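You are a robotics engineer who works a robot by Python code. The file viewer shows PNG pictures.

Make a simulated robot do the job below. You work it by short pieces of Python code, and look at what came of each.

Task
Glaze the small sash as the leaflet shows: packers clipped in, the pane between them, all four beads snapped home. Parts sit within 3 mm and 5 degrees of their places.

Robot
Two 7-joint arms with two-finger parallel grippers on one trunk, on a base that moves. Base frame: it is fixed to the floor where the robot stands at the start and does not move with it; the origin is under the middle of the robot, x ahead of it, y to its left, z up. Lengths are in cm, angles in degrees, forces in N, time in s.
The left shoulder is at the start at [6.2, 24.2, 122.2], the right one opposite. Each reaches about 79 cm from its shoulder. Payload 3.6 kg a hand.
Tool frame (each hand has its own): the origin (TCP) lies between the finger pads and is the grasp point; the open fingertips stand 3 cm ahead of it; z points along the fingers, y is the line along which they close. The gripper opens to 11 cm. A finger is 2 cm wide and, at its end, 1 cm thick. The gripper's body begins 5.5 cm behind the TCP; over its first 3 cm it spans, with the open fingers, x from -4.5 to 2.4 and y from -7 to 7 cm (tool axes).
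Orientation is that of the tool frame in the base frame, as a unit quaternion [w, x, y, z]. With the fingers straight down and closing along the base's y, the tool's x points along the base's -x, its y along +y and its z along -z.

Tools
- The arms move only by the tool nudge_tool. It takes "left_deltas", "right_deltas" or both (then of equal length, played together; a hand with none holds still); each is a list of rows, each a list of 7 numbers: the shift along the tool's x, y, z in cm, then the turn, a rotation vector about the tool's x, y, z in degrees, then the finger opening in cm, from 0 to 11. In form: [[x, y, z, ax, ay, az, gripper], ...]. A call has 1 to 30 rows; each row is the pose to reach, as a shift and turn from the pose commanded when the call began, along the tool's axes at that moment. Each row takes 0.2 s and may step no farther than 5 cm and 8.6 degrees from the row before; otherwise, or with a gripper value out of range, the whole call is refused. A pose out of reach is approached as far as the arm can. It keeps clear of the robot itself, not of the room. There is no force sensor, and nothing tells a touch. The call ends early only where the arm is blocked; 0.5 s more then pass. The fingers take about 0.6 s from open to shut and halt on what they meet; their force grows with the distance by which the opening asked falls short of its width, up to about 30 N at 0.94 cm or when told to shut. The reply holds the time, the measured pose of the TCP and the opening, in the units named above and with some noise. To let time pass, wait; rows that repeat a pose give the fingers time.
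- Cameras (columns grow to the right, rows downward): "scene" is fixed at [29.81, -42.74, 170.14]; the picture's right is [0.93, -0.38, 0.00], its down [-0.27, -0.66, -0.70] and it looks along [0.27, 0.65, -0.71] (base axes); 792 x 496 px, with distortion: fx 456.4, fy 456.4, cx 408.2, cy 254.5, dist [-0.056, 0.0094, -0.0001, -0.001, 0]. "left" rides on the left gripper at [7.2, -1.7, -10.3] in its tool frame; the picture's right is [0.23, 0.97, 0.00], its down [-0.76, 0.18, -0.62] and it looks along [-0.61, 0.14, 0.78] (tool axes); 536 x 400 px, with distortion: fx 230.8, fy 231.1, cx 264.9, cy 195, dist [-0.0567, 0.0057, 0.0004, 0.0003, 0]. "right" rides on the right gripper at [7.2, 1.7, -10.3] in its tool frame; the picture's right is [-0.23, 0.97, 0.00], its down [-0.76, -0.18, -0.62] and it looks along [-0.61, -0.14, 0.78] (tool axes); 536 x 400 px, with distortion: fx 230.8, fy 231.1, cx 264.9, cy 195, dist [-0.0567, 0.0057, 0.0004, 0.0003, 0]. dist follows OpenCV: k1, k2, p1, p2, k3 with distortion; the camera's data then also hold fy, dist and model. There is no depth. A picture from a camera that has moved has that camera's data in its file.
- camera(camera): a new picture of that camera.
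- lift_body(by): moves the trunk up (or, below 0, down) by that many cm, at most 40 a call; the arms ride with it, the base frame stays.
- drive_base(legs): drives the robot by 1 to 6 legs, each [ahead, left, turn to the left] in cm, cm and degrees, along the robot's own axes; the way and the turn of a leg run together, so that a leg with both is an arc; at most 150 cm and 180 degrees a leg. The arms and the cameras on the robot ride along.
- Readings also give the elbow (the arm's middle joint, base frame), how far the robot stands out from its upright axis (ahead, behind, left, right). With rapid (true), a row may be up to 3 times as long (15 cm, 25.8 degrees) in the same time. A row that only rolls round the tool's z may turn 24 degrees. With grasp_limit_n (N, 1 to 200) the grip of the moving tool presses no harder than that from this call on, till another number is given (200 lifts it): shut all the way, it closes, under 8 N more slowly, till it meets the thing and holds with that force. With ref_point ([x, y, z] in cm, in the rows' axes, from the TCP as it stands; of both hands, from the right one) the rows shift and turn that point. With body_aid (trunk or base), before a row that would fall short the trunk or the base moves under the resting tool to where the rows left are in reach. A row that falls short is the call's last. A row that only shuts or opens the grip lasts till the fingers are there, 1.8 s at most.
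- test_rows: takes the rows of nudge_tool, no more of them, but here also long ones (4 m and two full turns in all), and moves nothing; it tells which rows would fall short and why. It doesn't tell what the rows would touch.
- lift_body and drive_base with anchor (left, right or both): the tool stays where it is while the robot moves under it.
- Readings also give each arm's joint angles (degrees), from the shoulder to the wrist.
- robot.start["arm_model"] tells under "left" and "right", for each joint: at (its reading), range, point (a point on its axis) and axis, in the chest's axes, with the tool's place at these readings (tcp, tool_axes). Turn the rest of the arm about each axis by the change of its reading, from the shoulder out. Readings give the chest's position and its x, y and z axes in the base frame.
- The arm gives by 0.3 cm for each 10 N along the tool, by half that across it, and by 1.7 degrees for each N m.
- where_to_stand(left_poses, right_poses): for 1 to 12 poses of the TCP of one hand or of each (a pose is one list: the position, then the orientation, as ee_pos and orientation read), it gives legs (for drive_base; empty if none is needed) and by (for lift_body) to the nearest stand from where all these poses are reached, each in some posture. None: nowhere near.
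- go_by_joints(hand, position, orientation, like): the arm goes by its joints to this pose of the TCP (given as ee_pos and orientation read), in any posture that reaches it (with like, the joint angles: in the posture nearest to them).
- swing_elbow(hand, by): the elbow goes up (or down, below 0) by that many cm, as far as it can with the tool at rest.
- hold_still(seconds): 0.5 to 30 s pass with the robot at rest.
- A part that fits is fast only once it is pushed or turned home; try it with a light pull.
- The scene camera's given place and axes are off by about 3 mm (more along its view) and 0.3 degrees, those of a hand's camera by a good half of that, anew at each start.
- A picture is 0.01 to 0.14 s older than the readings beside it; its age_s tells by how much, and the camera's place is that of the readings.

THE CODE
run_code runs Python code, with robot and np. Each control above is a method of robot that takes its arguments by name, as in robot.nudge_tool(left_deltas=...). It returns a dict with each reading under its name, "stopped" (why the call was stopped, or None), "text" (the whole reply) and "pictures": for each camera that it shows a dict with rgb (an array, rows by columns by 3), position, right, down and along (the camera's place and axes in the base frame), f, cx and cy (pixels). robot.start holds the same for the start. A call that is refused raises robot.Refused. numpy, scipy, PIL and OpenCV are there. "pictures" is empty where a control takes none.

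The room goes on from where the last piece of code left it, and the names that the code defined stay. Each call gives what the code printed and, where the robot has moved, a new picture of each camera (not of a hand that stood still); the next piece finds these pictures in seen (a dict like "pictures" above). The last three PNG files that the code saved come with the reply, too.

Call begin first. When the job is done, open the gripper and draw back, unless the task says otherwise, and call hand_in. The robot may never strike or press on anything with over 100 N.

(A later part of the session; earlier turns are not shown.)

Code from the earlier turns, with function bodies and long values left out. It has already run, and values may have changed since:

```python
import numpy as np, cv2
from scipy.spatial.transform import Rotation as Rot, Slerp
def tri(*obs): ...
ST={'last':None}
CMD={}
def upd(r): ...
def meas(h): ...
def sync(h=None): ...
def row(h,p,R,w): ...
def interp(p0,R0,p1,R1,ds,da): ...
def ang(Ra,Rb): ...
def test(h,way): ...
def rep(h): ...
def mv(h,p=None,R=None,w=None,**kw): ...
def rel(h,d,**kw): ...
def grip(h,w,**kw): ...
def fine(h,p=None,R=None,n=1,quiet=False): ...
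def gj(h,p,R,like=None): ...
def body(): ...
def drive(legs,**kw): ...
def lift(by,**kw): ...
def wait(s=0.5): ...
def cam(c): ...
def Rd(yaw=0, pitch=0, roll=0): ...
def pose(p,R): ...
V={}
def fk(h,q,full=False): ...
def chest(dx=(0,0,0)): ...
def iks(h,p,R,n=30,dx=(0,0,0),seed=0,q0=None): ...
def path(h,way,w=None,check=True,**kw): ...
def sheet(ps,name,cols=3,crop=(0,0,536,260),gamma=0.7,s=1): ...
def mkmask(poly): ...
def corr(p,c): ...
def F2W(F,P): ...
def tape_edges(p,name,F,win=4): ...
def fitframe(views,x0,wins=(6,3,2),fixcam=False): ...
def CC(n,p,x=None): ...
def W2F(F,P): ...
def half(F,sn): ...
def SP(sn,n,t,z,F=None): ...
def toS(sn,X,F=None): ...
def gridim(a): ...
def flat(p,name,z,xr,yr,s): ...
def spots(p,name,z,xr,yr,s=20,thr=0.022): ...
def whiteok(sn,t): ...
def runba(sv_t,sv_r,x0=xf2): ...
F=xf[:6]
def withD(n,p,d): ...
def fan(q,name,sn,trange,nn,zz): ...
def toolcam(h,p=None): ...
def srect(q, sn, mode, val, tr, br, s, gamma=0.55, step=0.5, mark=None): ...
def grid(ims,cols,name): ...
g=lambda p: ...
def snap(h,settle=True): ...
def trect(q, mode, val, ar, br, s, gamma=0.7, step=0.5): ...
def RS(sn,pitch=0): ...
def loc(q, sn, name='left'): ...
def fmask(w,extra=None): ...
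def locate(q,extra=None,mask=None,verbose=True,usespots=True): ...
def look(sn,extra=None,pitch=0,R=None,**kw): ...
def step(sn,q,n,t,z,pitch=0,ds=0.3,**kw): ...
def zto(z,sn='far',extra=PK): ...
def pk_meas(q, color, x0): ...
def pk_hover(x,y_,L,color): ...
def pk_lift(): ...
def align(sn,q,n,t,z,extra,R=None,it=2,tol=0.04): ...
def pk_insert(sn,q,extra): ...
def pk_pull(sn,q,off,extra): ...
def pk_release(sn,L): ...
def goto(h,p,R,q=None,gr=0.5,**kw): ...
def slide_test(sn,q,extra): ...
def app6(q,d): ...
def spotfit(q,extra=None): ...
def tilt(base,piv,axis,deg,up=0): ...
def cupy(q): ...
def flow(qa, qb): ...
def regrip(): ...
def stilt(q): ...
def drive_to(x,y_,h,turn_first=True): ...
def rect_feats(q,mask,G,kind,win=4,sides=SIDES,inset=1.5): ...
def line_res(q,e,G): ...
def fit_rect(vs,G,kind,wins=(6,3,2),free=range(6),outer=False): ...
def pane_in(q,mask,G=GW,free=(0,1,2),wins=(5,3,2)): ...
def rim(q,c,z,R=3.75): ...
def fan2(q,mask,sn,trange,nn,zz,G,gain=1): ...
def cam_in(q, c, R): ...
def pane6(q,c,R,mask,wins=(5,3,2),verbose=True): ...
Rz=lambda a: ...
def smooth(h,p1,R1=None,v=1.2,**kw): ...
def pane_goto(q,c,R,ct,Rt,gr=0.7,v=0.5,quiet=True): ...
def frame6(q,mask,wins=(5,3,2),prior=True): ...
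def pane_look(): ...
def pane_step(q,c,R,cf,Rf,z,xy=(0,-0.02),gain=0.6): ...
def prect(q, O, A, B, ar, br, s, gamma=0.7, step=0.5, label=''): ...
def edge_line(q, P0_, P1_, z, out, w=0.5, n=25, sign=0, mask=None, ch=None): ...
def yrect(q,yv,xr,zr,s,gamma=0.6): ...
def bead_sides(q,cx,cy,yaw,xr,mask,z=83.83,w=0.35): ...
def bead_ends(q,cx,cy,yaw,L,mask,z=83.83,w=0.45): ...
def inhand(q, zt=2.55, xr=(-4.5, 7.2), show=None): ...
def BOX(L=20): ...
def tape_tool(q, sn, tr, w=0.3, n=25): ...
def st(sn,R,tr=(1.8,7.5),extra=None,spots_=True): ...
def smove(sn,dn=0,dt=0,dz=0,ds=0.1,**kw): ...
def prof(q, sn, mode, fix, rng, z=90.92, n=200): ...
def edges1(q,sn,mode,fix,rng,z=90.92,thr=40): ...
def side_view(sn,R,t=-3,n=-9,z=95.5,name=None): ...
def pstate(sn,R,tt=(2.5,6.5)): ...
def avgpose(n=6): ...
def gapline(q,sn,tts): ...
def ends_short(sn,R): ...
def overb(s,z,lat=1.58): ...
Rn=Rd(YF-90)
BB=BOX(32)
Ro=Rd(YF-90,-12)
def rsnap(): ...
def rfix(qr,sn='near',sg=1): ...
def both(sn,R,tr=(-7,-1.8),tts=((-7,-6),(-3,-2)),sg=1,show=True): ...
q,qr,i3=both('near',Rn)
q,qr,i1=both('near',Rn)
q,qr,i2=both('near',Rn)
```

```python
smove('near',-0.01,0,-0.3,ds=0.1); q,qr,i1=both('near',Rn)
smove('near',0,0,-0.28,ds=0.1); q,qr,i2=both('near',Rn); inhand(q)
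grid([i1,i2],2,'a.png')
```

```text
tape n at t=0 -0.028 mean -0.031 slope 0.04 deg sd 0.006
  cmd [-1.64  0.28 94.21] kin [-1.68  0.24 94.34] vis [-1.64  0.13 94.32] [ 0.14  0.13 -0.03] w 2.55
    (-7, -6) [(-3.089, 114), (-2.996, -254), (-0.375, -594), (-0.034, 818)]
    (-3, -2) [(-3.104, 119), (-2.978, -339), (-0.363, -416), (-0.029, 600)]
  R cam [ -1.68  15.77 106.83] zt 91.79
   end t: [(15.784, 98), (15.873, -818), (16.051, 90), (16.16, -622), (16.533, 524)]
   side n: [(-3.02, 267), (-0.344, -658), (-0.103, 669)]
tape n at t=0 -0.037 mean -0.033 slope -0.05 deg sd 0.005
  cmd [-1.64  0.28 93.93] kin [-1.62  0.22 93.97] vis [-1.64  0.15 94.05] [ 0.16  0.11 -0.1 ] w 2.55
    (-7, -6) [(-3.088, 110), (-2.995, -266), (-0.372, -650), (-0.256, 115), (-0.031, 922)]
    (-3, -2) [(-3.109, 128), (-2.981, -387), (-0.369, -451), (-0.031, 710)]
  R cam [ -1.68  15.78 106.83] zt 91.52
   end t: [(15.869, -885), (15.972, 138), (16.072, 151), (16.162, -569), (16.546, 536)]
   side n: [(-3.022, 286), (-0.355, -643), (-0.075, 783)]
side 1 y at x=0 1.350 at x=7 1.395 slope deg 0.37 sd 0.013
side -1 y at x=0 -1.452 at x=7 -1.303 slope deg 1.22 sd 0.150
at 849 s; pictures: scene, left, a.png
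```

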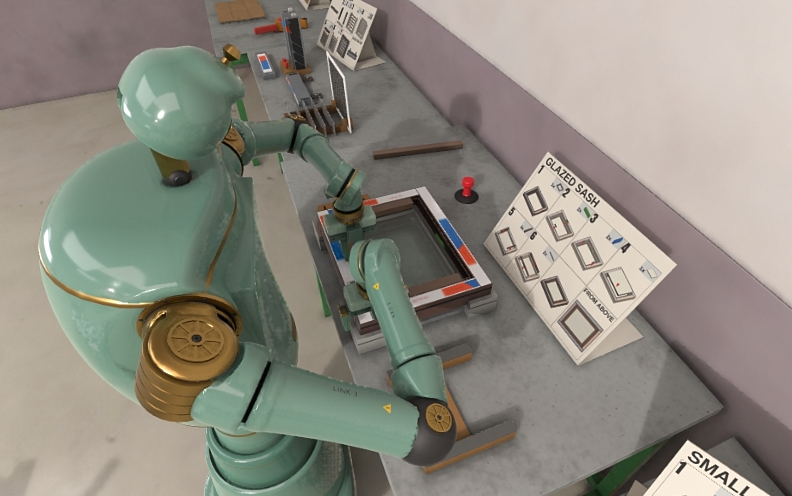

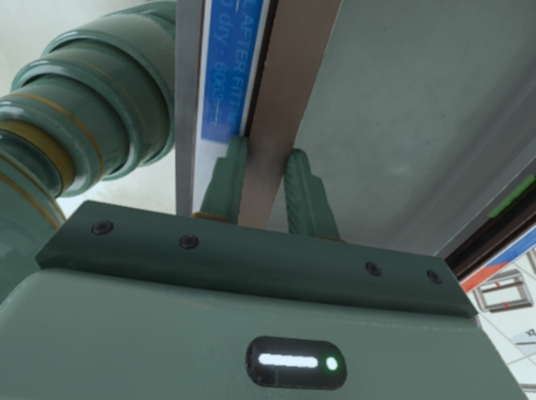

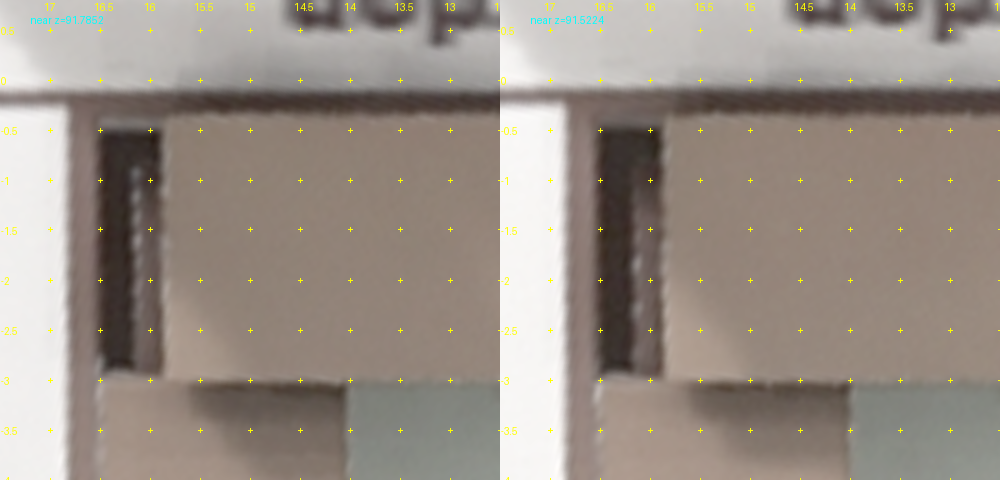

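```python
def rlook(sn,sg=1):
    qr=rfix(CC('right',cam('right')),sn,sg)
    print('   end t:',edges1(qr,sn,'t',(-2.6,-1.4),sorted((sg*15.4,sg*16.7)),thr=80))
    print('   side n:',edges1(qr,sn,'n',sorted((sg*12.9,sg*13.7)),(-3.5,0.2),thr=100))
    return srect(qr,sn,'z',90.92,sorted((sg*12.5,sg*17.5)),(-4,0.8),100)
grip('left',3.3); wait(0.5)
smove('near',0,0,1.2,ds=0.5); grip('left',0,grasp_limit_n=200,quiet=True)
i1=rlook('near')
for z_ in (94.2,93.8,93.55,93.3,93.05):
    mv('left',np.r_[CMD['left'][0][:2],z_],ds=0.2,quiet=True); q=pstate('near',Rn,tt=(-6.5,-2.5)); i2=rlook('near')
mv('left',np.r_[CMD['left'][0][:2],94.2],ds=0.3,quiet=True)
mv('left',np.r_[CMD['left'][0][:2],95.5],ds=0.6,quiet=True); wait(); i3=rlook('near')
grid([i1,i2,i3],3,'a.png')
```

```text
left t 850.0 pos [47.16 34.27 93.94] err [-0.02  0.1   0.01] rot err [0.16 0.32 0.04] w 3.3 elb [41.77, 62.61, 110.37] q [53.1, 55.2, -67.4, 138.0, 105.4, -120.7, 34.8]
   end t: [(15.867, -742), (15.97, 211), (16.076, 108), (16.174, -703), (16.573, 563)]
   side n: [(-3.032, 284), (-0.424, -330), (-0.295, 217), (-0.01, 1123)]
cmd z 94.20 kin [-1.61  0.2  94.24] vis [-1.64  0.2  94.24] [ 0.32  0.12 -0.06] [(-2.941, -250), (-0.399, -455), (-0.287, 246), (-0.017, 1012)]
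   end t: [(15.869, -711), (15.974, 180), (16.077, 114), (16.175, -686), (16.571, 555)]
   side n: [(-3.036, 313), (-0.423, -332), (-0.295, 213), (-0.01, 1137)]
cmd z 93.80 kin [-1.56  0.26 94.06] vis [-1.64  0.26 94.06] [ 0.11  0.02 -0.09] [(-3.06, 91), (-2.945, -298), (-0.383, -426), (-0.276, 206), (-0.138, -84), (-0.015, 1105)]
   end t: [(15.856, -794), (15.956, 294), (16.081, 137), (16.177, -674), (16.573, 530)]
   side n: [(-3.011, 256), (-0.405, -254), (-0.281, 135), (-0.009, 1082)]
cmd z 93.55 kin [-1.55  0.26 94.06] vis [-1.63  0.26 94.06] [ 0.01 -0.02 -0.08] [(-2.947, -270), (-0.383, -411), (-0.277, 194), (-0.014, 1035)]
   end t: [(15.868, -791), (15.968, 296), (16.174, -488), (16.579, 569)]
   side n: [(-3.002, 280), (-0.4, -307), (-0.286, 153), (-0.011, 1149)]
cmd z 93.30 kin [-1.62  0.25 94.01] vis [-1.63  0.25 94.01] [-0.07 -0.04 -0.08] [(-2.942, -243), (-0.382, -380), (-0.275, 178), (-0.015, 984)]
   end t: [(15.86, -801), (15.964, 323), (16.077, 101), (16.18, -608), (16.58, 617)]
   side n: [(-3.0, 264), (-0.4, -294), (-0.281, 132), (-0.145, -103), (-0.013, 1180)]
cmd z 93.05 kin [-1.62  0.25 94.01] vis [-1.63  0.25 94.01] [-0.1  -0.04 -0.08] [(-2.942, -268), (-0.382, -426), (-0.277, 194), (-0.139, -80), (-0.015, 1086)]
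   end t: [(15.861, -762), (15.968, 262), (16.173, -594), (16.571, 552)]
   side n: [(-3.01, 324), (-0.402, -330), (-0.279, 150), (-0.137, -114), (-0.008, 1204)]
   end t: [(15.863, -626), (15.975, 183), (16.17, -597), (16.576, 587)]
   side n: [(-3.02, 257), (-0.391, -213), (-0.007, 1117)]
at 861 s; pictures: scene, left, a.png
```

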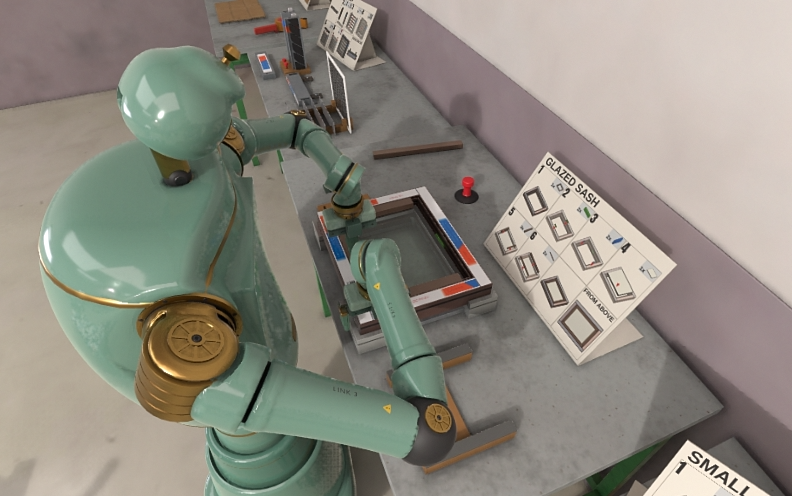

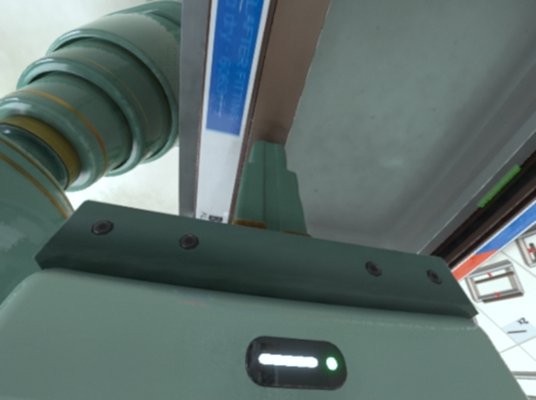

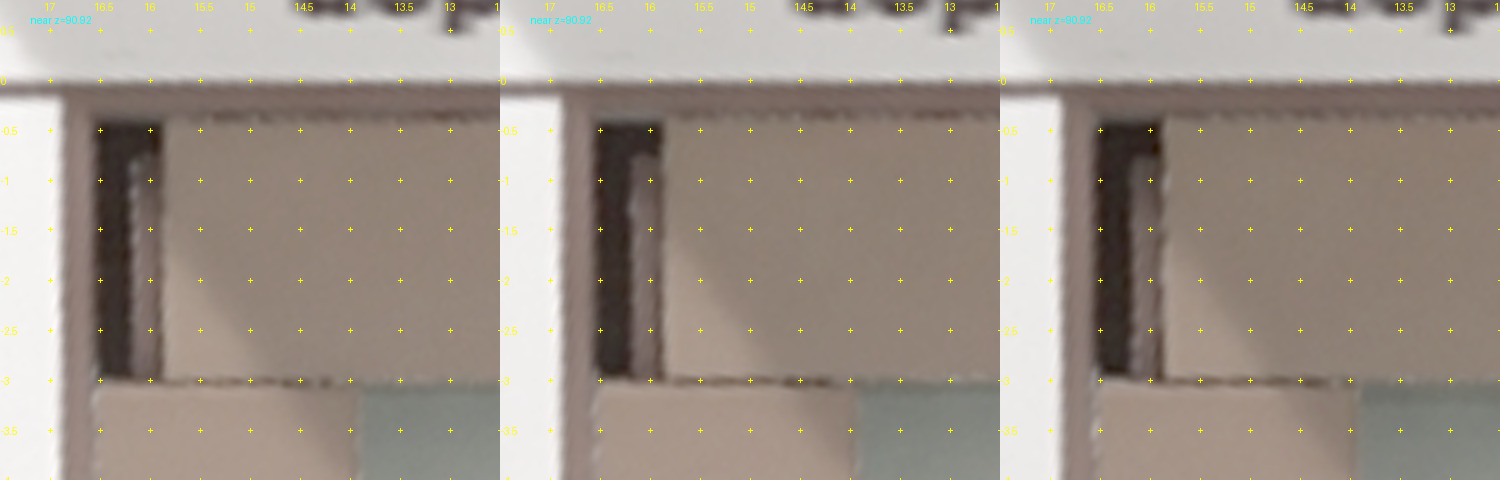

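```python
smooth('right',[45.5,8,104],Rn,v=2)
smooth('right',[42,-24,112],Rd(-75),v=3)
smooth('left',[56,50,104],Rd(-45),v=2.2)
smooth('left',[45,64,104],Rd(10),v=2.5); grip('left',11,quiet=True)
drive_to(20,42,-45)
print(CMD['left'][0])
```

```text
right t 863.1 pos [ 45.55   8.03 103.98] err [ 0.05  0.03 -0.02] rot err [-0.08  0.24  0.04] w 10.99 elb [44.12, -20.5, 118.2] q [85.5, 22.9, -80.7, 125.2, -138.2, 124.2, -39.4]
right t 867.1 pos [ 42.12 -23.98 111.9 ] err [ 0.12  0.02 -0.1 ] rot err [-0.02  0.16  0.11] w 10.99 elb [17.63, -38.35, 124.16] q [99.7, 84.5, -77.4, 127.7, -125.7, 128.6, -114.8]
left t 870.9 pos [ 55.97  50.   104.12] err [-0.03  0.    0.12] rot err [-0.12  0.3  -0.18] w 0.03 elb [34.9, 69.98, 120.28] q [64.2, 79.8, -55.5, 122.3, 126.6, -117.3, 43.0]
left t 875.4 pos [ 44.99  64.05 104.14] err [-0.01  0.05  0.14] rot err [-0.24  0.09 -0.02] w 0.03 elb [18.01, 70.64, 131.59] q [59.4, 118.1, -66.8, 127.3, 122.3, -85.6, 54.4]
base [20.33, 42.16, -45.3] chest [22.97, 39.44, 123.54] [0.0761, -0.0752, 0.9943] out [40.4, 31.8, 59.4, 61.5] travel [-34.8, 41.5]
[ 73.16  60.19 103.94]
at 880 s; pictures: scene, right, left
```

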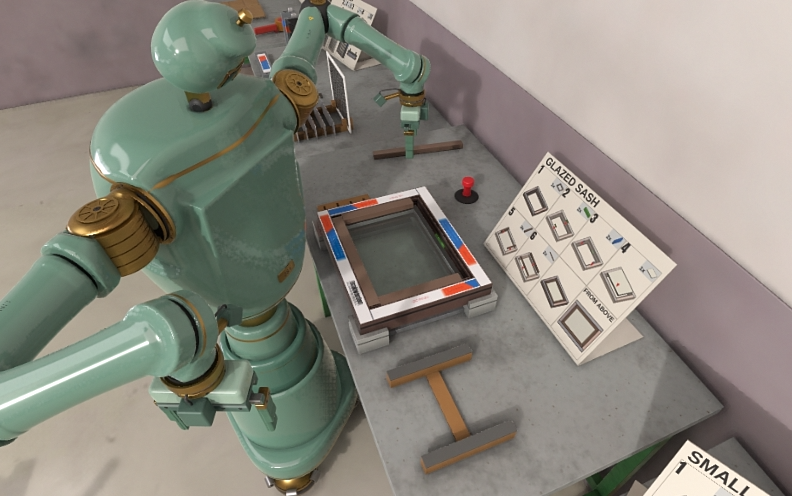

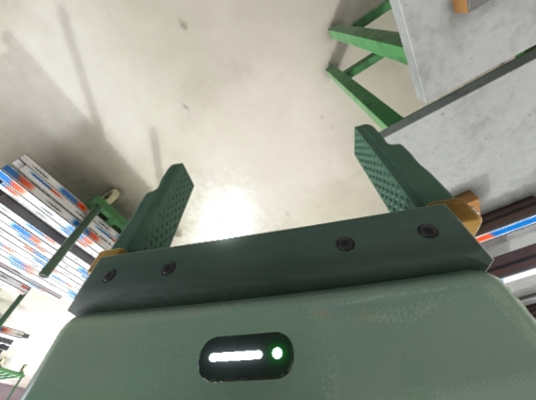

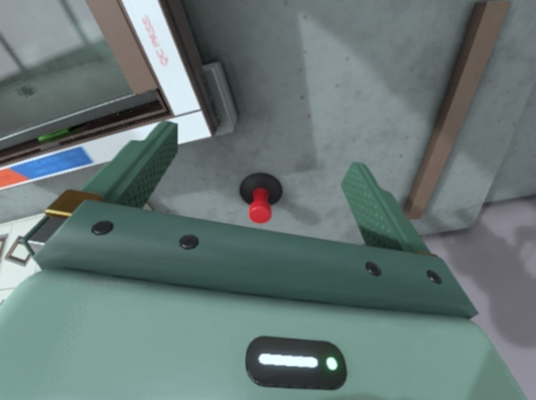

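```python
cx,cy,yw=85.45,83.6,-9.0; RD=Rd(yw); T_=Rz(yw)[:,0]; N_=Rz(yw)[:,1]; mk=fmask(11)
smooth('left',overb(-8,101,0),RD,v=2.5)
ims=[]
for s_,z_ in ((-11.5,93),(-8.8,90),(5,94),(8,92)):
    t=test('left',[(overb(s_,z_),RD)])
    if not t.startswith('every'): print('skip',s_); continue
    mv('left',overb(s_,z_),RD,ds=2.0); q=snap('left')
    print(s_,q['tp']-q['cmd'][0],bead_ends(q,cx,cy,yw,31.8,mk,z=83.85)); bead_sides(q,cx,cy,yw,(-15.5,15.5),mk,z=83.85,w=0.45)
    if s_<-5: ims.append(prect(q,[cx,cy,83.85],-N_,T_,(-3,3),(-18,-13),90))
    if s_>4: ims.append(prect(q,[cx,cy,83.85],-N_,T_,(-3,3),(13,18),90))
grid(ims,2,'a.png')
```

```text
left t 884.1 pos [ 77.43  84.68 101.21] err [-0.12 -0.17  0.21] rot err [ 0.21 -0.25 -0.06] w 11.02 elb [50.04, 84.32, 130.12] q [71.1, 126.8, -92.2, 89.7, 128.6, -80.4, 18.8]
left t 885.4 pos [74.31 86.75 93.25] err [-0.03 -0.21  0.25] rot err [ 0.1  -0.24 -0.06] w 11.02 elb [49.59, 84.67, 127.37] q [77.7, 126.1, -109.4, 89.1, 121.3, -65.8, 11.3]
-11.5 [-0.08 -0.19  0.24] [-16.06    nan]
side 1 n 25 range -15.5 0.3 dyaw -0.63 off 1.508 sd 0.020
side -1 n 24 range -15.5 0.3 dyaw -0.37 off -1.104 sd 0.017
left t 887.0 pos [76.9  86.32 90.05] err [-0.11 -0.22  0.05] rot err [ 0.11 -0.12 -0.06] w 11.02 elb [52.76, 84.37, 125.27] q [82.4, 119.3, -115.1, 81.3, 121.7, -64.0, 9.6]
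-8.8 [-0.08 -0.13  0.09] [-15.9   nan]
side 1 n 24 range -15.5 -0.3 dyaw -0.25 off 1.496 sd 0.023
side -1 n 24 range -15.5 -0.3 dyaw -0.36 off -1.136 sd 0.020
left t 889.6 pos [90.44 84.1  94.19] err [-0.2  -0.28  0.19] rot err [ 0.11 -0.12 -0.18] w 11.02 elb [63.8, 76.53, 122.2] q [83.8, 94.3, -109.8, 43.5, 138.5, -81.8, 4.1]
5 [-0.15 -0.18  0.18] [  nan 15.89]
side 1 n 28 range -2.8 14.9 dyaw -0.21 off 1.450 sd 0.022
side -1 n 29 range -2.2 15.5 dyaw -0.50 off -1.162 sd 0.025
skip 8
at 890 s; pictures: scene, left, a.png
```

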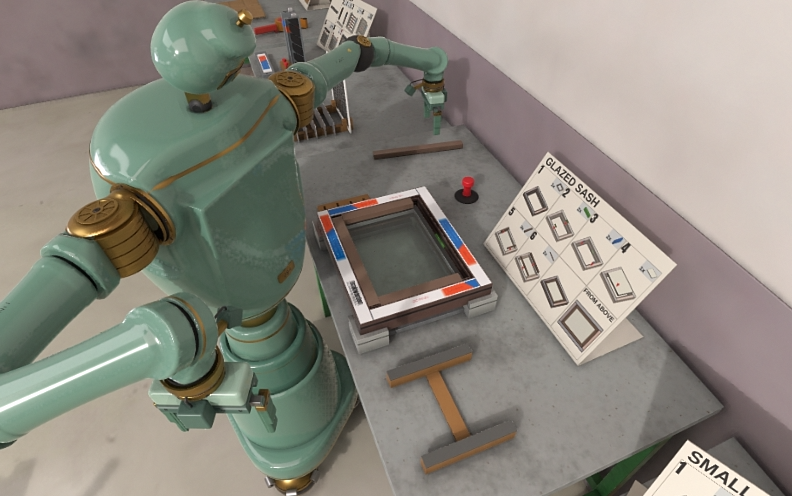

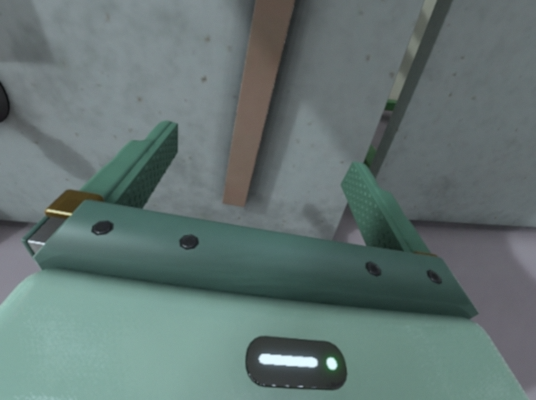

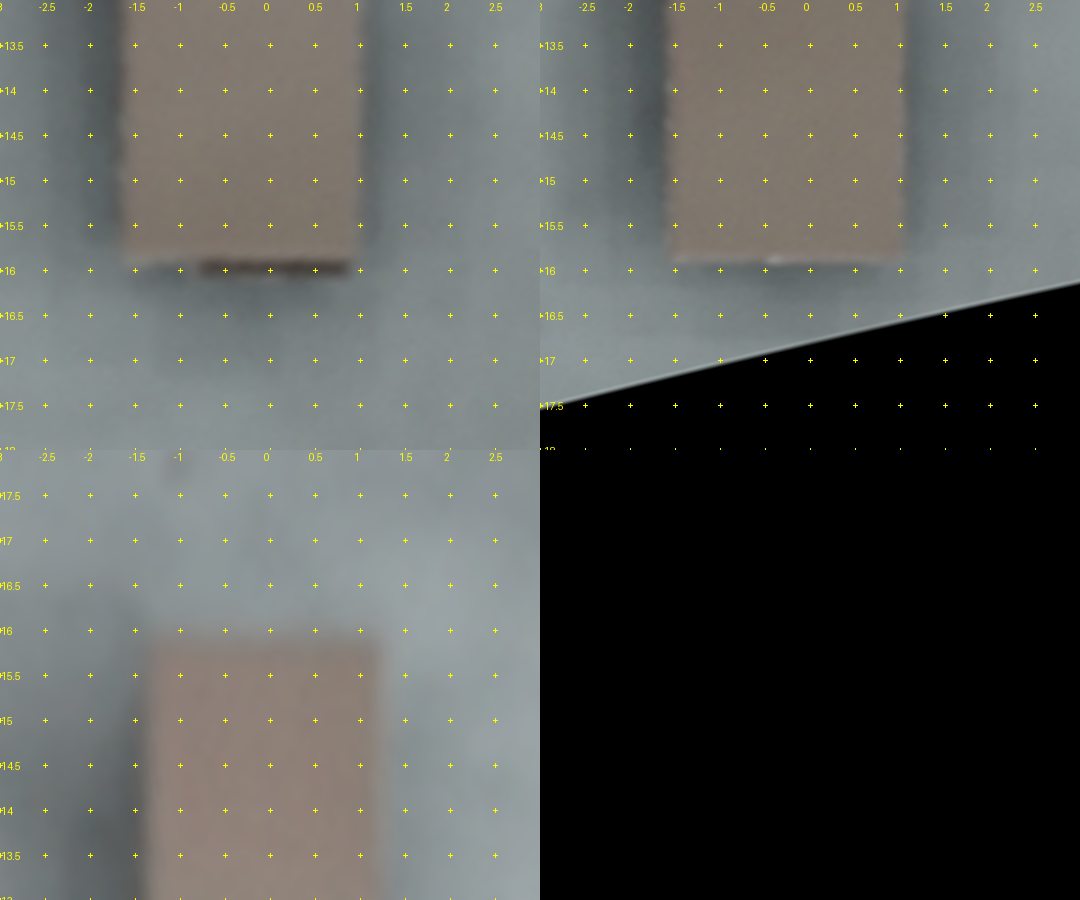

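```python
cx,cy=(np.array([cx,cy,0])+N_*0.17)[:2]; yw=-9.38; RD=Rd(yw); T_=Rz(yw)[:,0]; N_=Rz(yw)[:,1]
o_=np.array([-0.1,-0.17,0.1])
mv('left',overb(0,90,0)-o_,RD,ds=2,quiet=True); grip('left',4.4,quiet=True); mk=fmask(4.4)
mv('left',overb(0,87.8,0)-o_,RD,ds=1); q=snap('left'); s_=bead_sides(q,cx,cy,yw,(-9.5,9.5),mk,z=83.85)
assert len(s_)==2 and abs(s_[0][1]-1.32)<0.25
mv('left',overb(0,86.36,0)-o_,RD,ds=0.4); q=snap('left'); ap=avgpose(4); print(q['tp'],ap,(ap-[cx,cy,0])@Rz(yw)); inhand(q)
```

```text
left t 893.2 pos [85.38 83.73 87.83] err [-0.2  -0.21  0.13] rot err [ 0.22 -0.13 -0.26] w 4.48 elb [61.44, 78.96, 122.8] q [80.1, 99.6, -119.7, 59.3, 136.8, -62.8, 1.9]
side 1 n 39 range -8.3 6.4 dyaw -0.03 off 1.281 sd 0.020
side -1 n 36 range -7.6 6.4 dyaw -0.11 off -1.356 sd 0.015
left t 894.8 pos [85.51 83.79 86.47] err [-0.07 -0.15  0.21] rot err [ 0.21 -0.25 -0.14] w 4.48 elb [62.45, 78.04, 121.99] q [79.6, 97.2, -123.8, 57.2, 140.7, -59.6, -1.3]
[85.43 83.78 86.47] [85.5  83.8  86.49] [ 0.02  0.04 86.49]
side 1 y at x=0 1.297 at x=7 1.288 slope deg -0.07 sd 0.016
side -1 y at x=0 -1.317 at x=7 -1.339 slope deg -0.18 sd 0.017
at 897 s; pictures: scene, left
```

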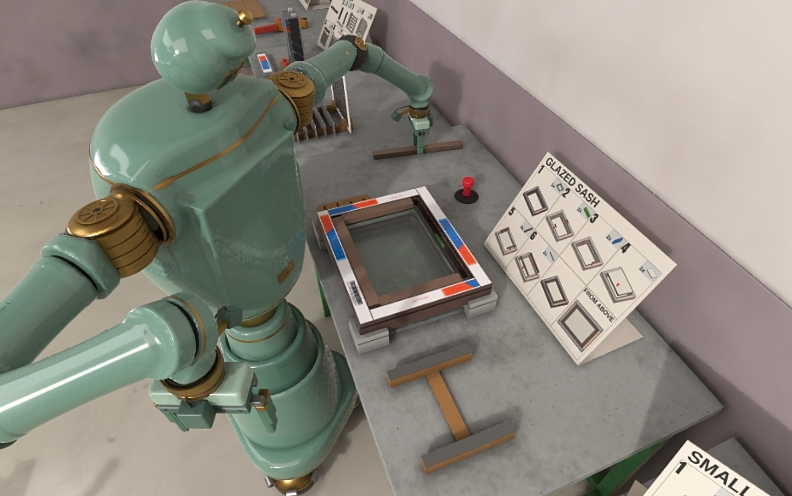

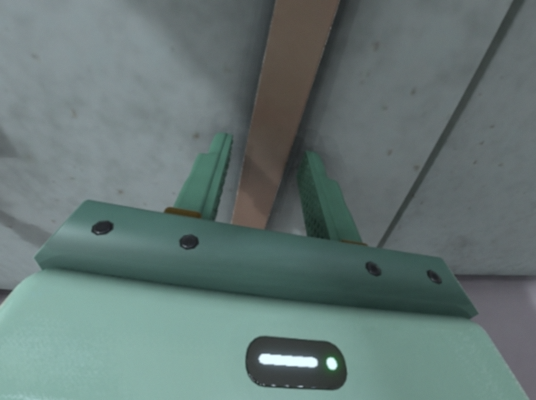

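```python
mv('left',CMD['left'][0]+[0,0,-0.13],ds=0.2,quiet=True); print(avgpose(3))
grip('left',3.1,quiet=True); grip('left',0,grasp_limit_n=25); wait(0.8)
assert ST['last']['left_width']>2.3
mv('left',CMD['left'][0]+[0,0,2],ds=0.5); q=snap('left'); inhand(q)
smooth('left',overb(-2,101,-2),RD,v=1.8)
smooth('left',[74,56,103],Rd(-55),v=2.2)
smooth('left',[69,38,103],Rd(-105),v=2.2)
drive_to(15.5,17.5,-5)
print(CMD['left'][0])
print(test('left',[(np.array([60,42,102]),Rn),(SP('far',-1.7,0,100),Rn),(SP('far',-1.7,0,93),Rn)]))
print(test('right',[(np.array([55,-8,108]),Rd(-75)),(np.array([67.5,8,102]),Rn),(np.array([67.5,13,95.3]),Ro)]))
```

```text
[85.56 83.74 86.17]
left t 900.5 pos [85.53 83.76 86.22] err [-0.05 -0.18  0.09] rot err [ 0.21 -0.25 -0.14] w 2.55 elb [62.87, 77.79, 122.38] q [79.5, 96.9, -124.2, 57.0, 141.2, -59.3, -1.7]
left t 902.5 pos [85.45 83.79 88.24] err [-0.13 -0.15  0.11] rot err [ 0.22 -0.13 -0.26] w 2.56 elb [61.3, 79.19, 122.68] q [80.8, 100.9, -117.8, 60.4, 135.0, -64.7, 3.5]
side 1 y at x=0 1.357 at x=7 1.392 slope deg 0.29 sd 0.018
side -1 y at x=0 -1.271 at x=7 -1.296 slope deg -0.20 sd 0.014
left t 905.9 pos [ 82.93  81.98 101.02] err [-0.25 -0.14  0.02] rot err [ 0.22 -0.13 -0.26] w 2.56 elb [54.65, 82.95, 127.11] q [77.0, 116.5, -89.8, 80.6, 127.4, -88.9, 24.6]
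left t 910.0 pos [ 73.87  55.81 103.17] err [-0.13 -0.19  0.17] rot err [ 0.1  -0.31  0.08] w 2.56 elb [58.98, 80.73, 126.27] q [74.4, 107.4, -75.3, 126.6, 120.8, -97.4, 40.1]
left t 914.1 pos [ 68.64  37.93 103.18] err [-0.36 -0.07  0.18] rot err [-0.18 -0.14  0.05] w 2.56 elb [70.3, 66.88, 120.35] q [77.5, 72.4, -71.2, 127.1, 124.3, -115.2, 32.2]
base [15.36, 17.73, -4.5] chest [19.51, 17.28, 123.46] [0.1078, -0.0094, 0.9941] out [43.1, 32.8, 59.9, 61.7] travel [-34.8, 41.5]
[ 54.98  46.03 103.15]
every row is in reach
every row is in reach
at 918 s; pictures: scene, right, left
```

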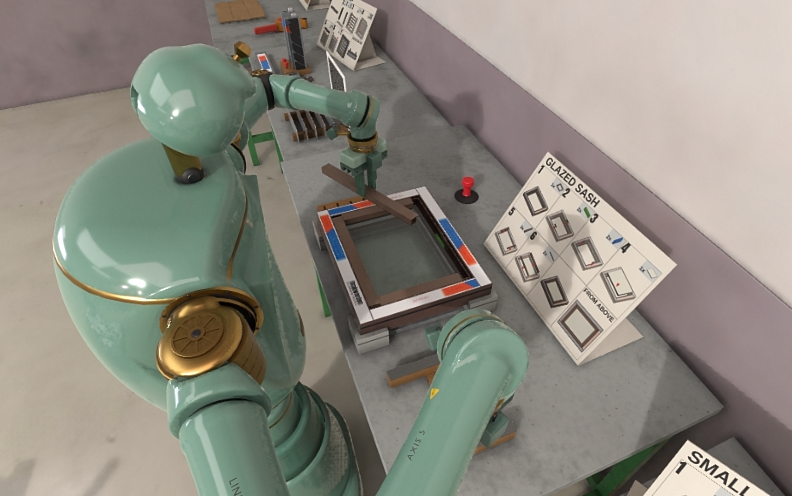

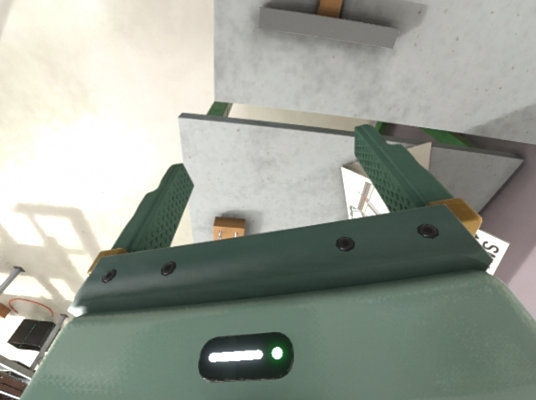

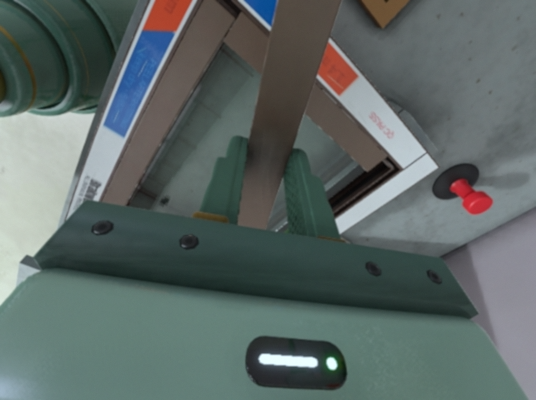

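```python
smooth('left',[63,43,101],Rn,v=2.2)
q=snap('left'); c,R=frame6(q,fmask(q['w'],BB)); print(c,q['tp']-q['cmd'][0])
OFF=(q['tp']-q['cmd'][0])+np.array([F[0],F[1],F[3]])-c; print(OFF)
smooth('left',SP('far',-1.65,0.0,99)-OFF,Rn,v=1.5)
smooth('left',SP('far',-1.65,0.0,96.1)-OFF,Rn,v=0.8)
ZT=2.42
def gapline(q,sn,tts):
    for tt in tts: print('   ',tt,[e_ for e_ in edges1(q,sn,'n',tt,(-3.6,0.15),z=q['tp'][2]-ZT,thr=100)])
q=st('far',Rn,tr=(1.8,7)); gapline(q,'far',((6,7),(2,3)))
smooth('right',[55,-8,108],Rd(-75),v=3)
smooth('right',[67.6,7,102],Rn,v=2.5)
smooth('right',[67.6,12.8,95.3],Ro,v=1.2)
qr=rsnap(); print(toS('far',qr['position']))
grid([srect(qr,'far','z',90.92,(-19,-12),(-5.5,1.5),110),srect(qr,'far','z',93.65,(-19,-12),(-5.5,1.5),110)],2,'a.png')
```

```text
left t 920.8 pos [ 63.15  43.19 100.89] err [ 0.15  0.19 -0.11] rot err [0.   0.   0.12] w 2.56 elb [43.73, 64.37, 117.23] q [75.0, 57.1, -68.9, 108.3, 120.3, -118.7, 2.5]
frame d [ 0.04  0.06  0.01 -0.03 -0.   -0.05] {'far': 30, 'near': 43, 'left': 10, 'right': 0} res 0.02
[58.53 34.34 90.93] [ 0.15  0.21 -0.1 ]
[ 0.1   0.15 -0.11]
left t 923.9 pos [69.85 34.13 99.03] err [ 0.17  0.17 -0.08] rot err [ 0.   -0.    0.12] w 2.56 elb [50.27, 54.97, 115.68] q [77.7, 36.3, -71.6, 88.0, 115.0, -118.8, 2.5]
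left t 925.4 pos [69.77 34.11 96.13] err [ 0.09  0.15 -0.08] rot err [ 0.   -0.    0.12] w 2.56 elb [49.79, 54.91, 114.18] q [74.2, 35.8, -71.3, 86.8, 110.3, -115.5, -0.3]
tape n at t=0 0.386 mean 0.114 slope -3.53 deg sd 0.133
  cmd [-1.75 -0.15 96.21] kin [-1.6  -0.02 96.16] vis [-1.65 -0.   96.23] [ 0.04  0.04 -0.09] w 2.56
    (6, 7) [(-2.979, 293), (-2.887, -119), (-0.311, 245), (0.074, 171)]
    (2, 3) [(-2.889, -232), (-0.362, 104), (-0.242, -477), (0.115, 119)]
right t 927.9 pos [ 54.91  -7.89 108.06] err [-0.09  0.11  0.06] rot err [-0.09  0.07  0.11] w 10.99 elb [39.11, -31.66, 122.35] q [92.7, 52.1, -78.5, 118.5, -130.2, 122.7, -85.8]
right t 930.8 pos [ 67.72   7.15 102.03] err [0.12 0.15 0.03] rot err [0.16 0.16 0.37] w 10.99 elb [49.31, -15.36, 119.44] q [88.3, 16.2, -82.1, 78.5, -136.7, 115.2, -70.9]
right t 933.5 pos [67.69 13.   95.17] err [ 0.09  0.2  -0.13] rot err [-0.22 -0.14 -0.14] w 10.99 elb [48.41, -12.6, 112.77] q [75.5, 11.4, -74.7, 74.0, -137.7, 102.0, -66.5]
[ -1.72 -15.96 106.81]
at 934 s; pictures: scene, right, left, a.png
```

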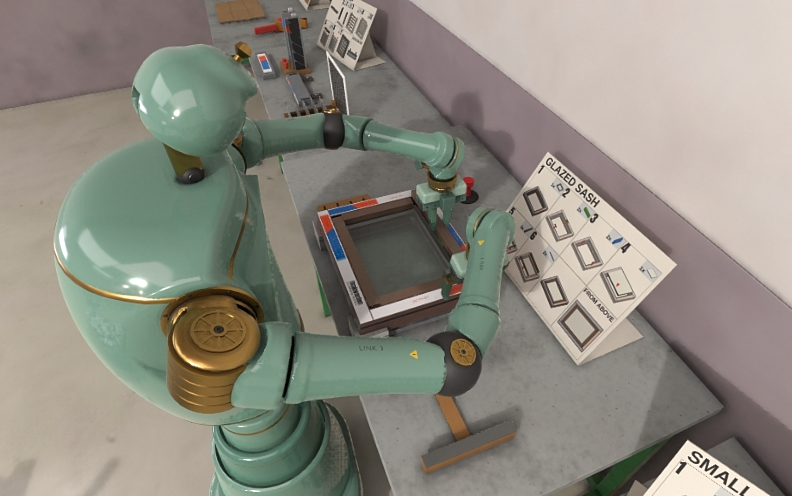

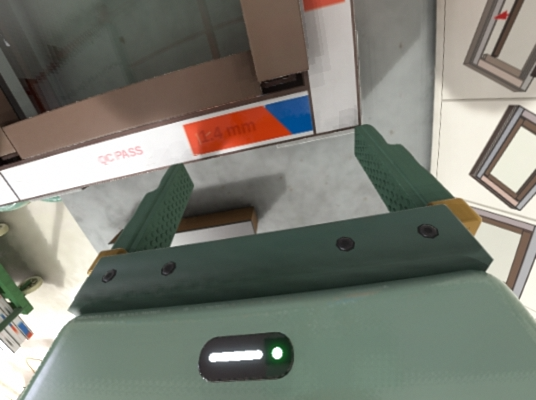

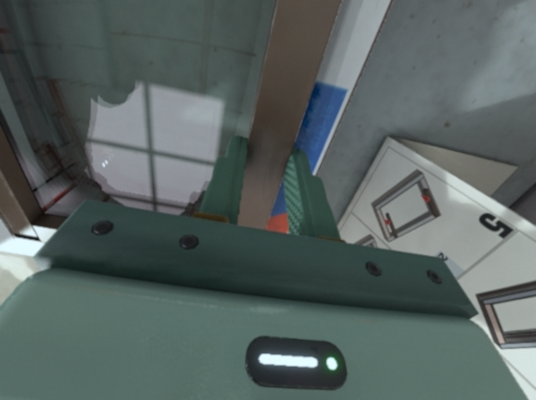

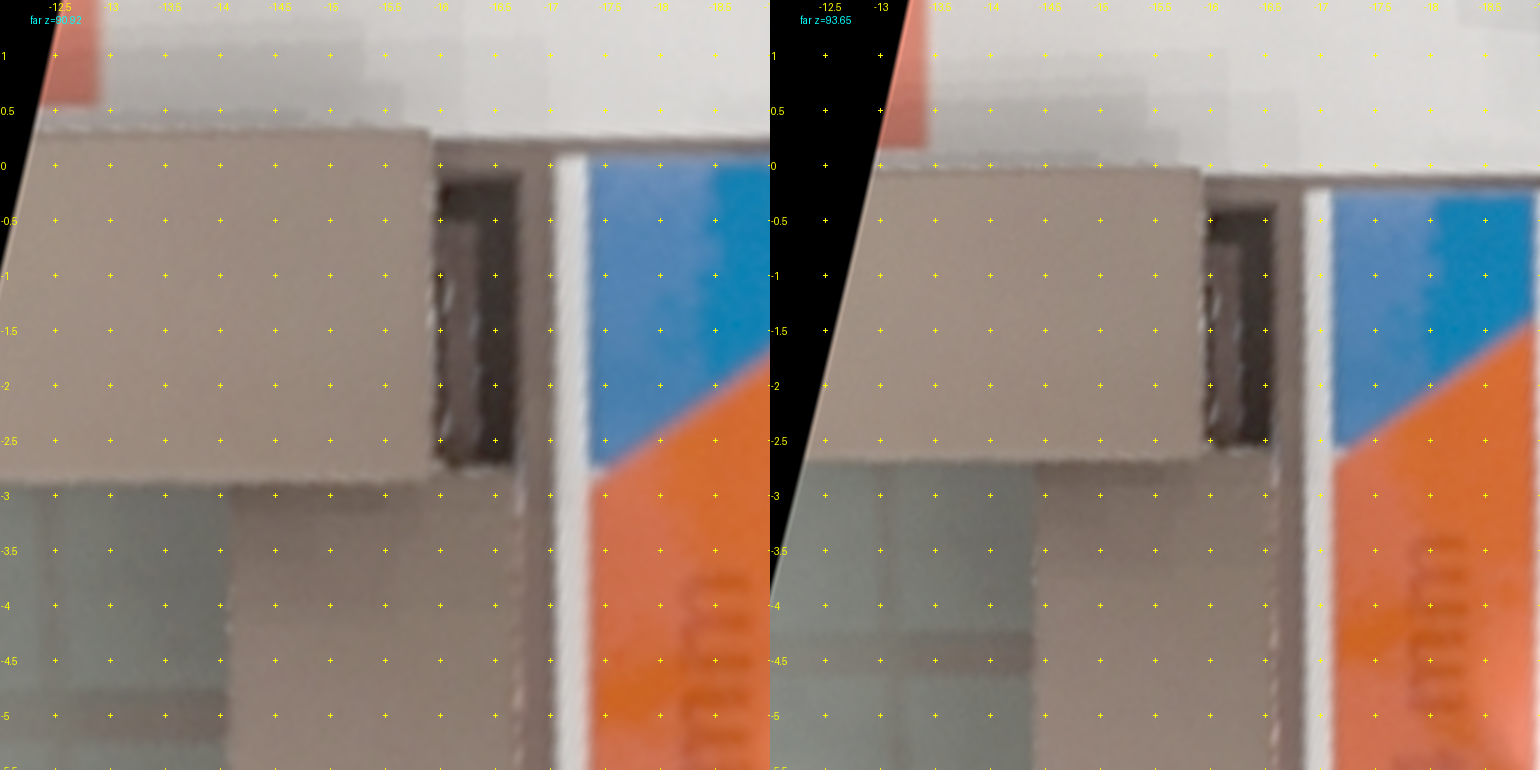

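```python
def both(sn,R,tts=((6,7),(2,3)),sg=-1):
    q=locate(snap('left'),BB,verbose=False); zt=q['tp'][2]-ZT
    print('  cmd',toS(sn,q['cmd'][0]),'vis',toS(sn,q['tp']),np.degrees(Rot.from_matrix(R.T@q['tR']).as_rotvec()),'w',q['w'])
    for tt in tts: print('   ',tt,edges1(q,sn,'n',tt,(-3.4,0.0),z=zt,thr=100),'| tape',edges1(q,sn,'n',tt,(-0.2,3.4),thr=150))
    qr=rfix(CC('right',cam('right')),sn,sg)
    print('  R cam',toS(sn,qr['position']),'zt %.2f'%zt)
    print('   end t:',edges1(qr,sn,'t',(-2.6,-1.4),sorted((sg*15.4,sg*16.7)),z=zt,thr=80))
    print('   side n:',edges1(qr,sn,'n',sorted((sg*13.1,sg*13.8)),(-3.5,0.2),z=zt,thr=100),'| tape',edges1(qr,sn,'n',sorted((sg*16.1,sg*16.6)),(-0.2,3.4),thr=150))
    return q,qr,srect(qr,sn,'z',zt,sorted((sg*12.5,sg*17.5)),(-4,0.8),100)
for k in ('pA3',): print(edges1(locate(V[k],usespots=False,verbose=False),'far','n',(13,15),(-0.3,3.5),thr=150))
q,qr,i1=both('far',Rn)
smove('far',0,0,-0.75,ds=0.2); q,qr,i2=both('far',Rn)
grid([i1,i2],2,'a.png')
```

```text
[(-0.018, 884), (2.798, -646), (2.956, 157)]
  cmd [-1.75 -0.15 96.21] vis [-1.63  0.03 96.18] [ 0.04  0.02 -0.13] w 2.56
    (6, 7) [(-2.966, 288), (-0.302, 239)] | tape [(0.358, 209), (2.851, -673), (2.983, 231)]
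    (2, 3) [(-2.868, -291), (-0.35, 100), (-0.228, -428)] | tape [(0.454, -461), (2.57, 613), (2.849, -562)]
  R cam [ -1.99 -15.78 106.84] zt 93.76
   end t: [(-16.59, 112), (-16.425, -506), (-16.109, 438), (-15.935, 104), (-15.862, -293), (-15.777, 926)]
   side n: [(-2.938, 562), (-0.393, -215), (-0.323, 350), (-0.262, -110), (-0.181, 179)] | tape [(-0.015, 1148), (2.809, -1105), (2.99, 453), (3.102, -438)]
  cmd [-1.75 -0.15 95.46] vis [-1.65  0.06 95.38] [-0.04  0.02 -0.13] w 2.56
    (6, 7) [(-2.981, 323), (-2.887, -102), (-0.333, 107), (-0.251, -141)] | tape [(0.652, 190), (1.333, 150), (2.828, -771), (2.956, 262)]
    (2, 3) [(-2.888, -243), (-0.353, 192), (-0.216, -632)] | tape [(0.135, 161), (0.297, -589), (0.823, 157), (2.541, 725), (2.823, -673), (2.962, 178)]
  R cam [ -2.01 -15.75 106.85] zt 92.96
   end t: [(-16.628, 91), (-16.459, -465), (-16.119, 260), (-15.915, 222), (-15.836, -463), (-15.737, 969)]
   side n: [(-2.921, 516), (-0.324, -163), (-0.146, 306), (0.075, 118)] | tape [(-0.016, 1134), (2.805, -1193), (2.961, 487), (3.093, -417)]
at 936 s; pictures: scene, left, a.png
```

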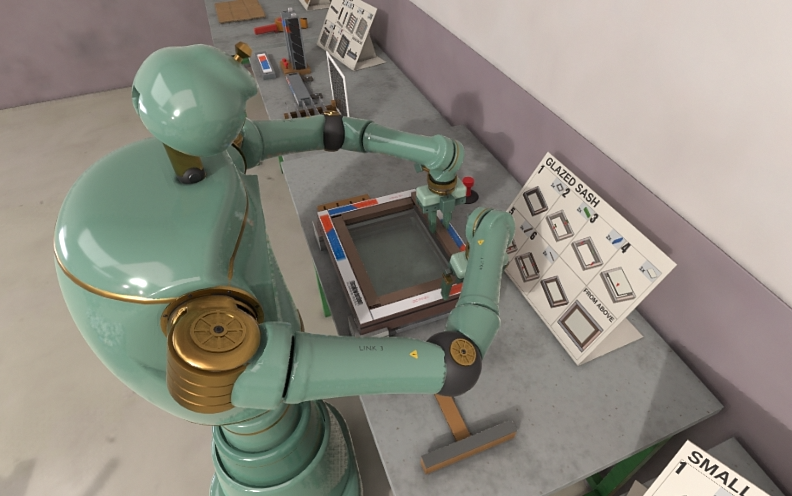

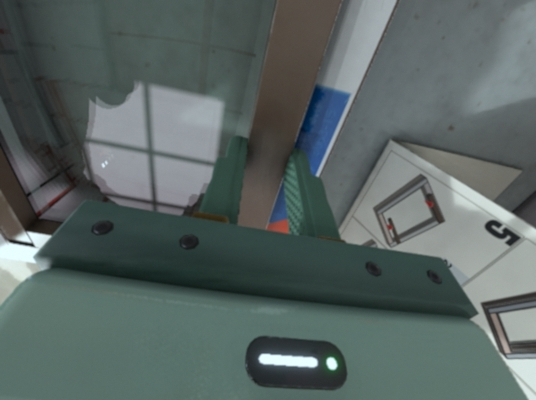

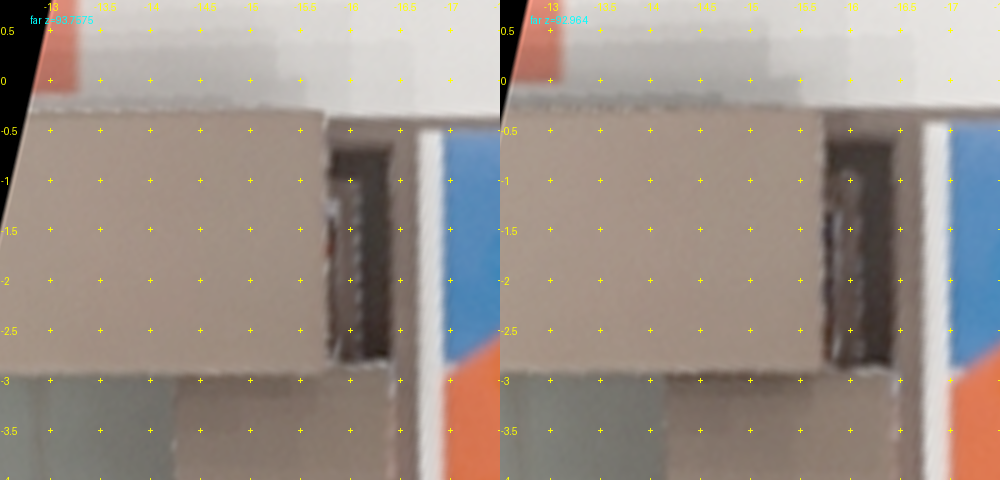

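```python
smove('far',0,-0.12,-0.33,ds=0.1); q,qr,i1=both('far',Rn)
smove('far',-0.07,0,0,ds=0.05); q,qr,i2=both('far',Rn)
grid([i1,i2],2,'a.png')
```

```text
cmd [-1.75 -0.27 95.13] vis [-1.66 -0.11 95.04] [ 0.   -0.03 -0.06] w 2.56
    (6, 7) [(-2.985, 366), (-2.893, -174), (-0.344, 111), (-0.26, -230)] | tape [(0.151, -225), (0.547, 214), (1.203, 161), (2.786, -820), (2.917, 260)]
    (2, 3) [(-2.893, -245), (-0.362, 183), (-0.187, -495)] | tape [(0.262, -481), (0.716, 170), (2.501, 749), (2.781, -682), (2.916, 189)]
  R cam [ -2.01 -15.75 106.85] zt 92.62
   end t: [(-16.655, 86), (-16.481, -401), (-16.137, 217), (-15.897, 747)]
   side n: [(-2.925, 494), (-0.282, -526), (-0.169, 321), (0.089, 106)] | tape [(-0.016, 1028), (2.804, -1142), (2.963, 487), (3.092, -432)]
  cmd [-1.82 -0.27 95.13] vis [-1.75 -0.18 94.99] [-0.02  0.01  0.07] w 2.56
    (6, 7) [(-3.071, 256), (-2.974, -185), (-0.334, -240), (-0.033, 232)] | tape [(0.063, -234), (0.459, 207), (1.119, 150), (2.797, -772), (2.922, 251)]
    (2, 3) [(-2.979, -214), (-0.443, 159), (-0.331, -265), (-0.151, -409)] | tape [(0.278, -440), (0.59, 171), (2.501, 742), (2.78, -643), (2.917, 158)]
  R cam [ -2.01 -15.75 106.85] zt 92.57
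   end t: [(-16.656, 87), (-16.484, -448), (-16.139, 210), (-15.922, 877)]
   side n: [(-3.006, 490), (-0.344, -769), (-0.225, 911)] | tape [(-0.016, 1096), (0.66, 151), (2.804, -1210), (2.961, 479), (3.092, -417)]
at 939 s; pictures: scene, left, a.png
```

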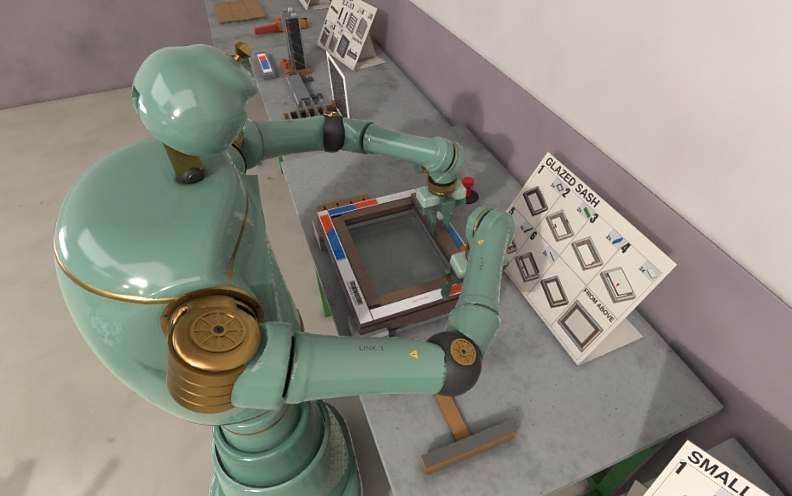

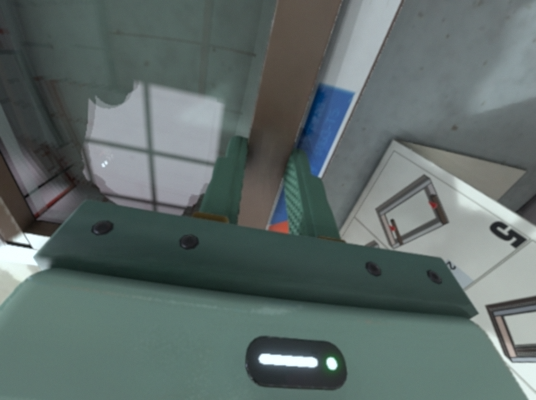

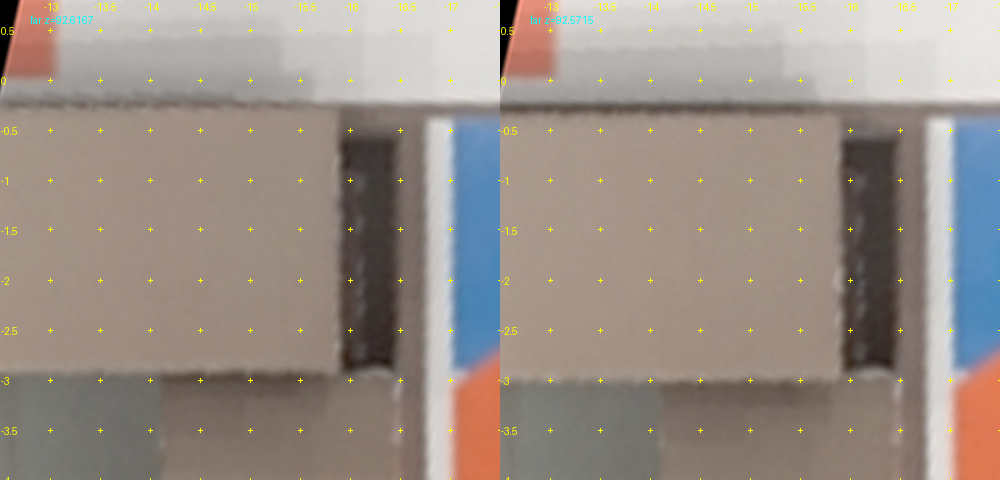

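```python
smove('far',0,0.06,0,ds=0.05); q,qr,i1=both('far',Rn)
e_=[x for x,g_ in edges1(qr,'far','t',(-2.6,-1.4),(-16.05,-15.6),z=q['tp'][2]-ZT,thr=400) if g_>0]; print(e_)
if e_ and abs(e_[0]+15.86)<0.035:
    smove('far',0,0,-0.35,ds=0.1); q,qr,i2=both('far',Rn); inhand(q,zt=ZT)
    grid([i1,i2],2,'a.png')
```

```text
cmd [-1.82 -0.21 95.13] vis [-1.73  0.01 95.01] [-0.    0.01 -0.1 ] w 2.56
    (6, 7) [(-3.066, 222), (-2.97, -167), (-0.335, -195), (-0.029, 239)] | tape [(0.067, -192), (0.465, 214), (1.135, 150), (2.798, -765), (2.927, 260)]
    (2, 3) [(-2.98, -235), (-0.435, 168), (-0.317, -279), (-0.15, -356)] | tape [(0.08, -156), (0.287, -433), (0.608, 153), (2.514, 720), (2.793, -627)]
  R cam [ -2.01 -15.75 106.85] zt 92.59
   end t: [(-16.656, 90), (-16.475, -354), (-16.132, 179), (-15.922, 96), (-15.861, -161), (-15.772, 765)]
   side n: [(-2.999, 433), (-0.344, -645), (-0.225, 791), (-0.016, 102)] | tape [(-0.016, 976), (2.805, -1040), (2.962, 423), (3.093, -382)]
[-15.772]
at 940 s; pictures: scene
```

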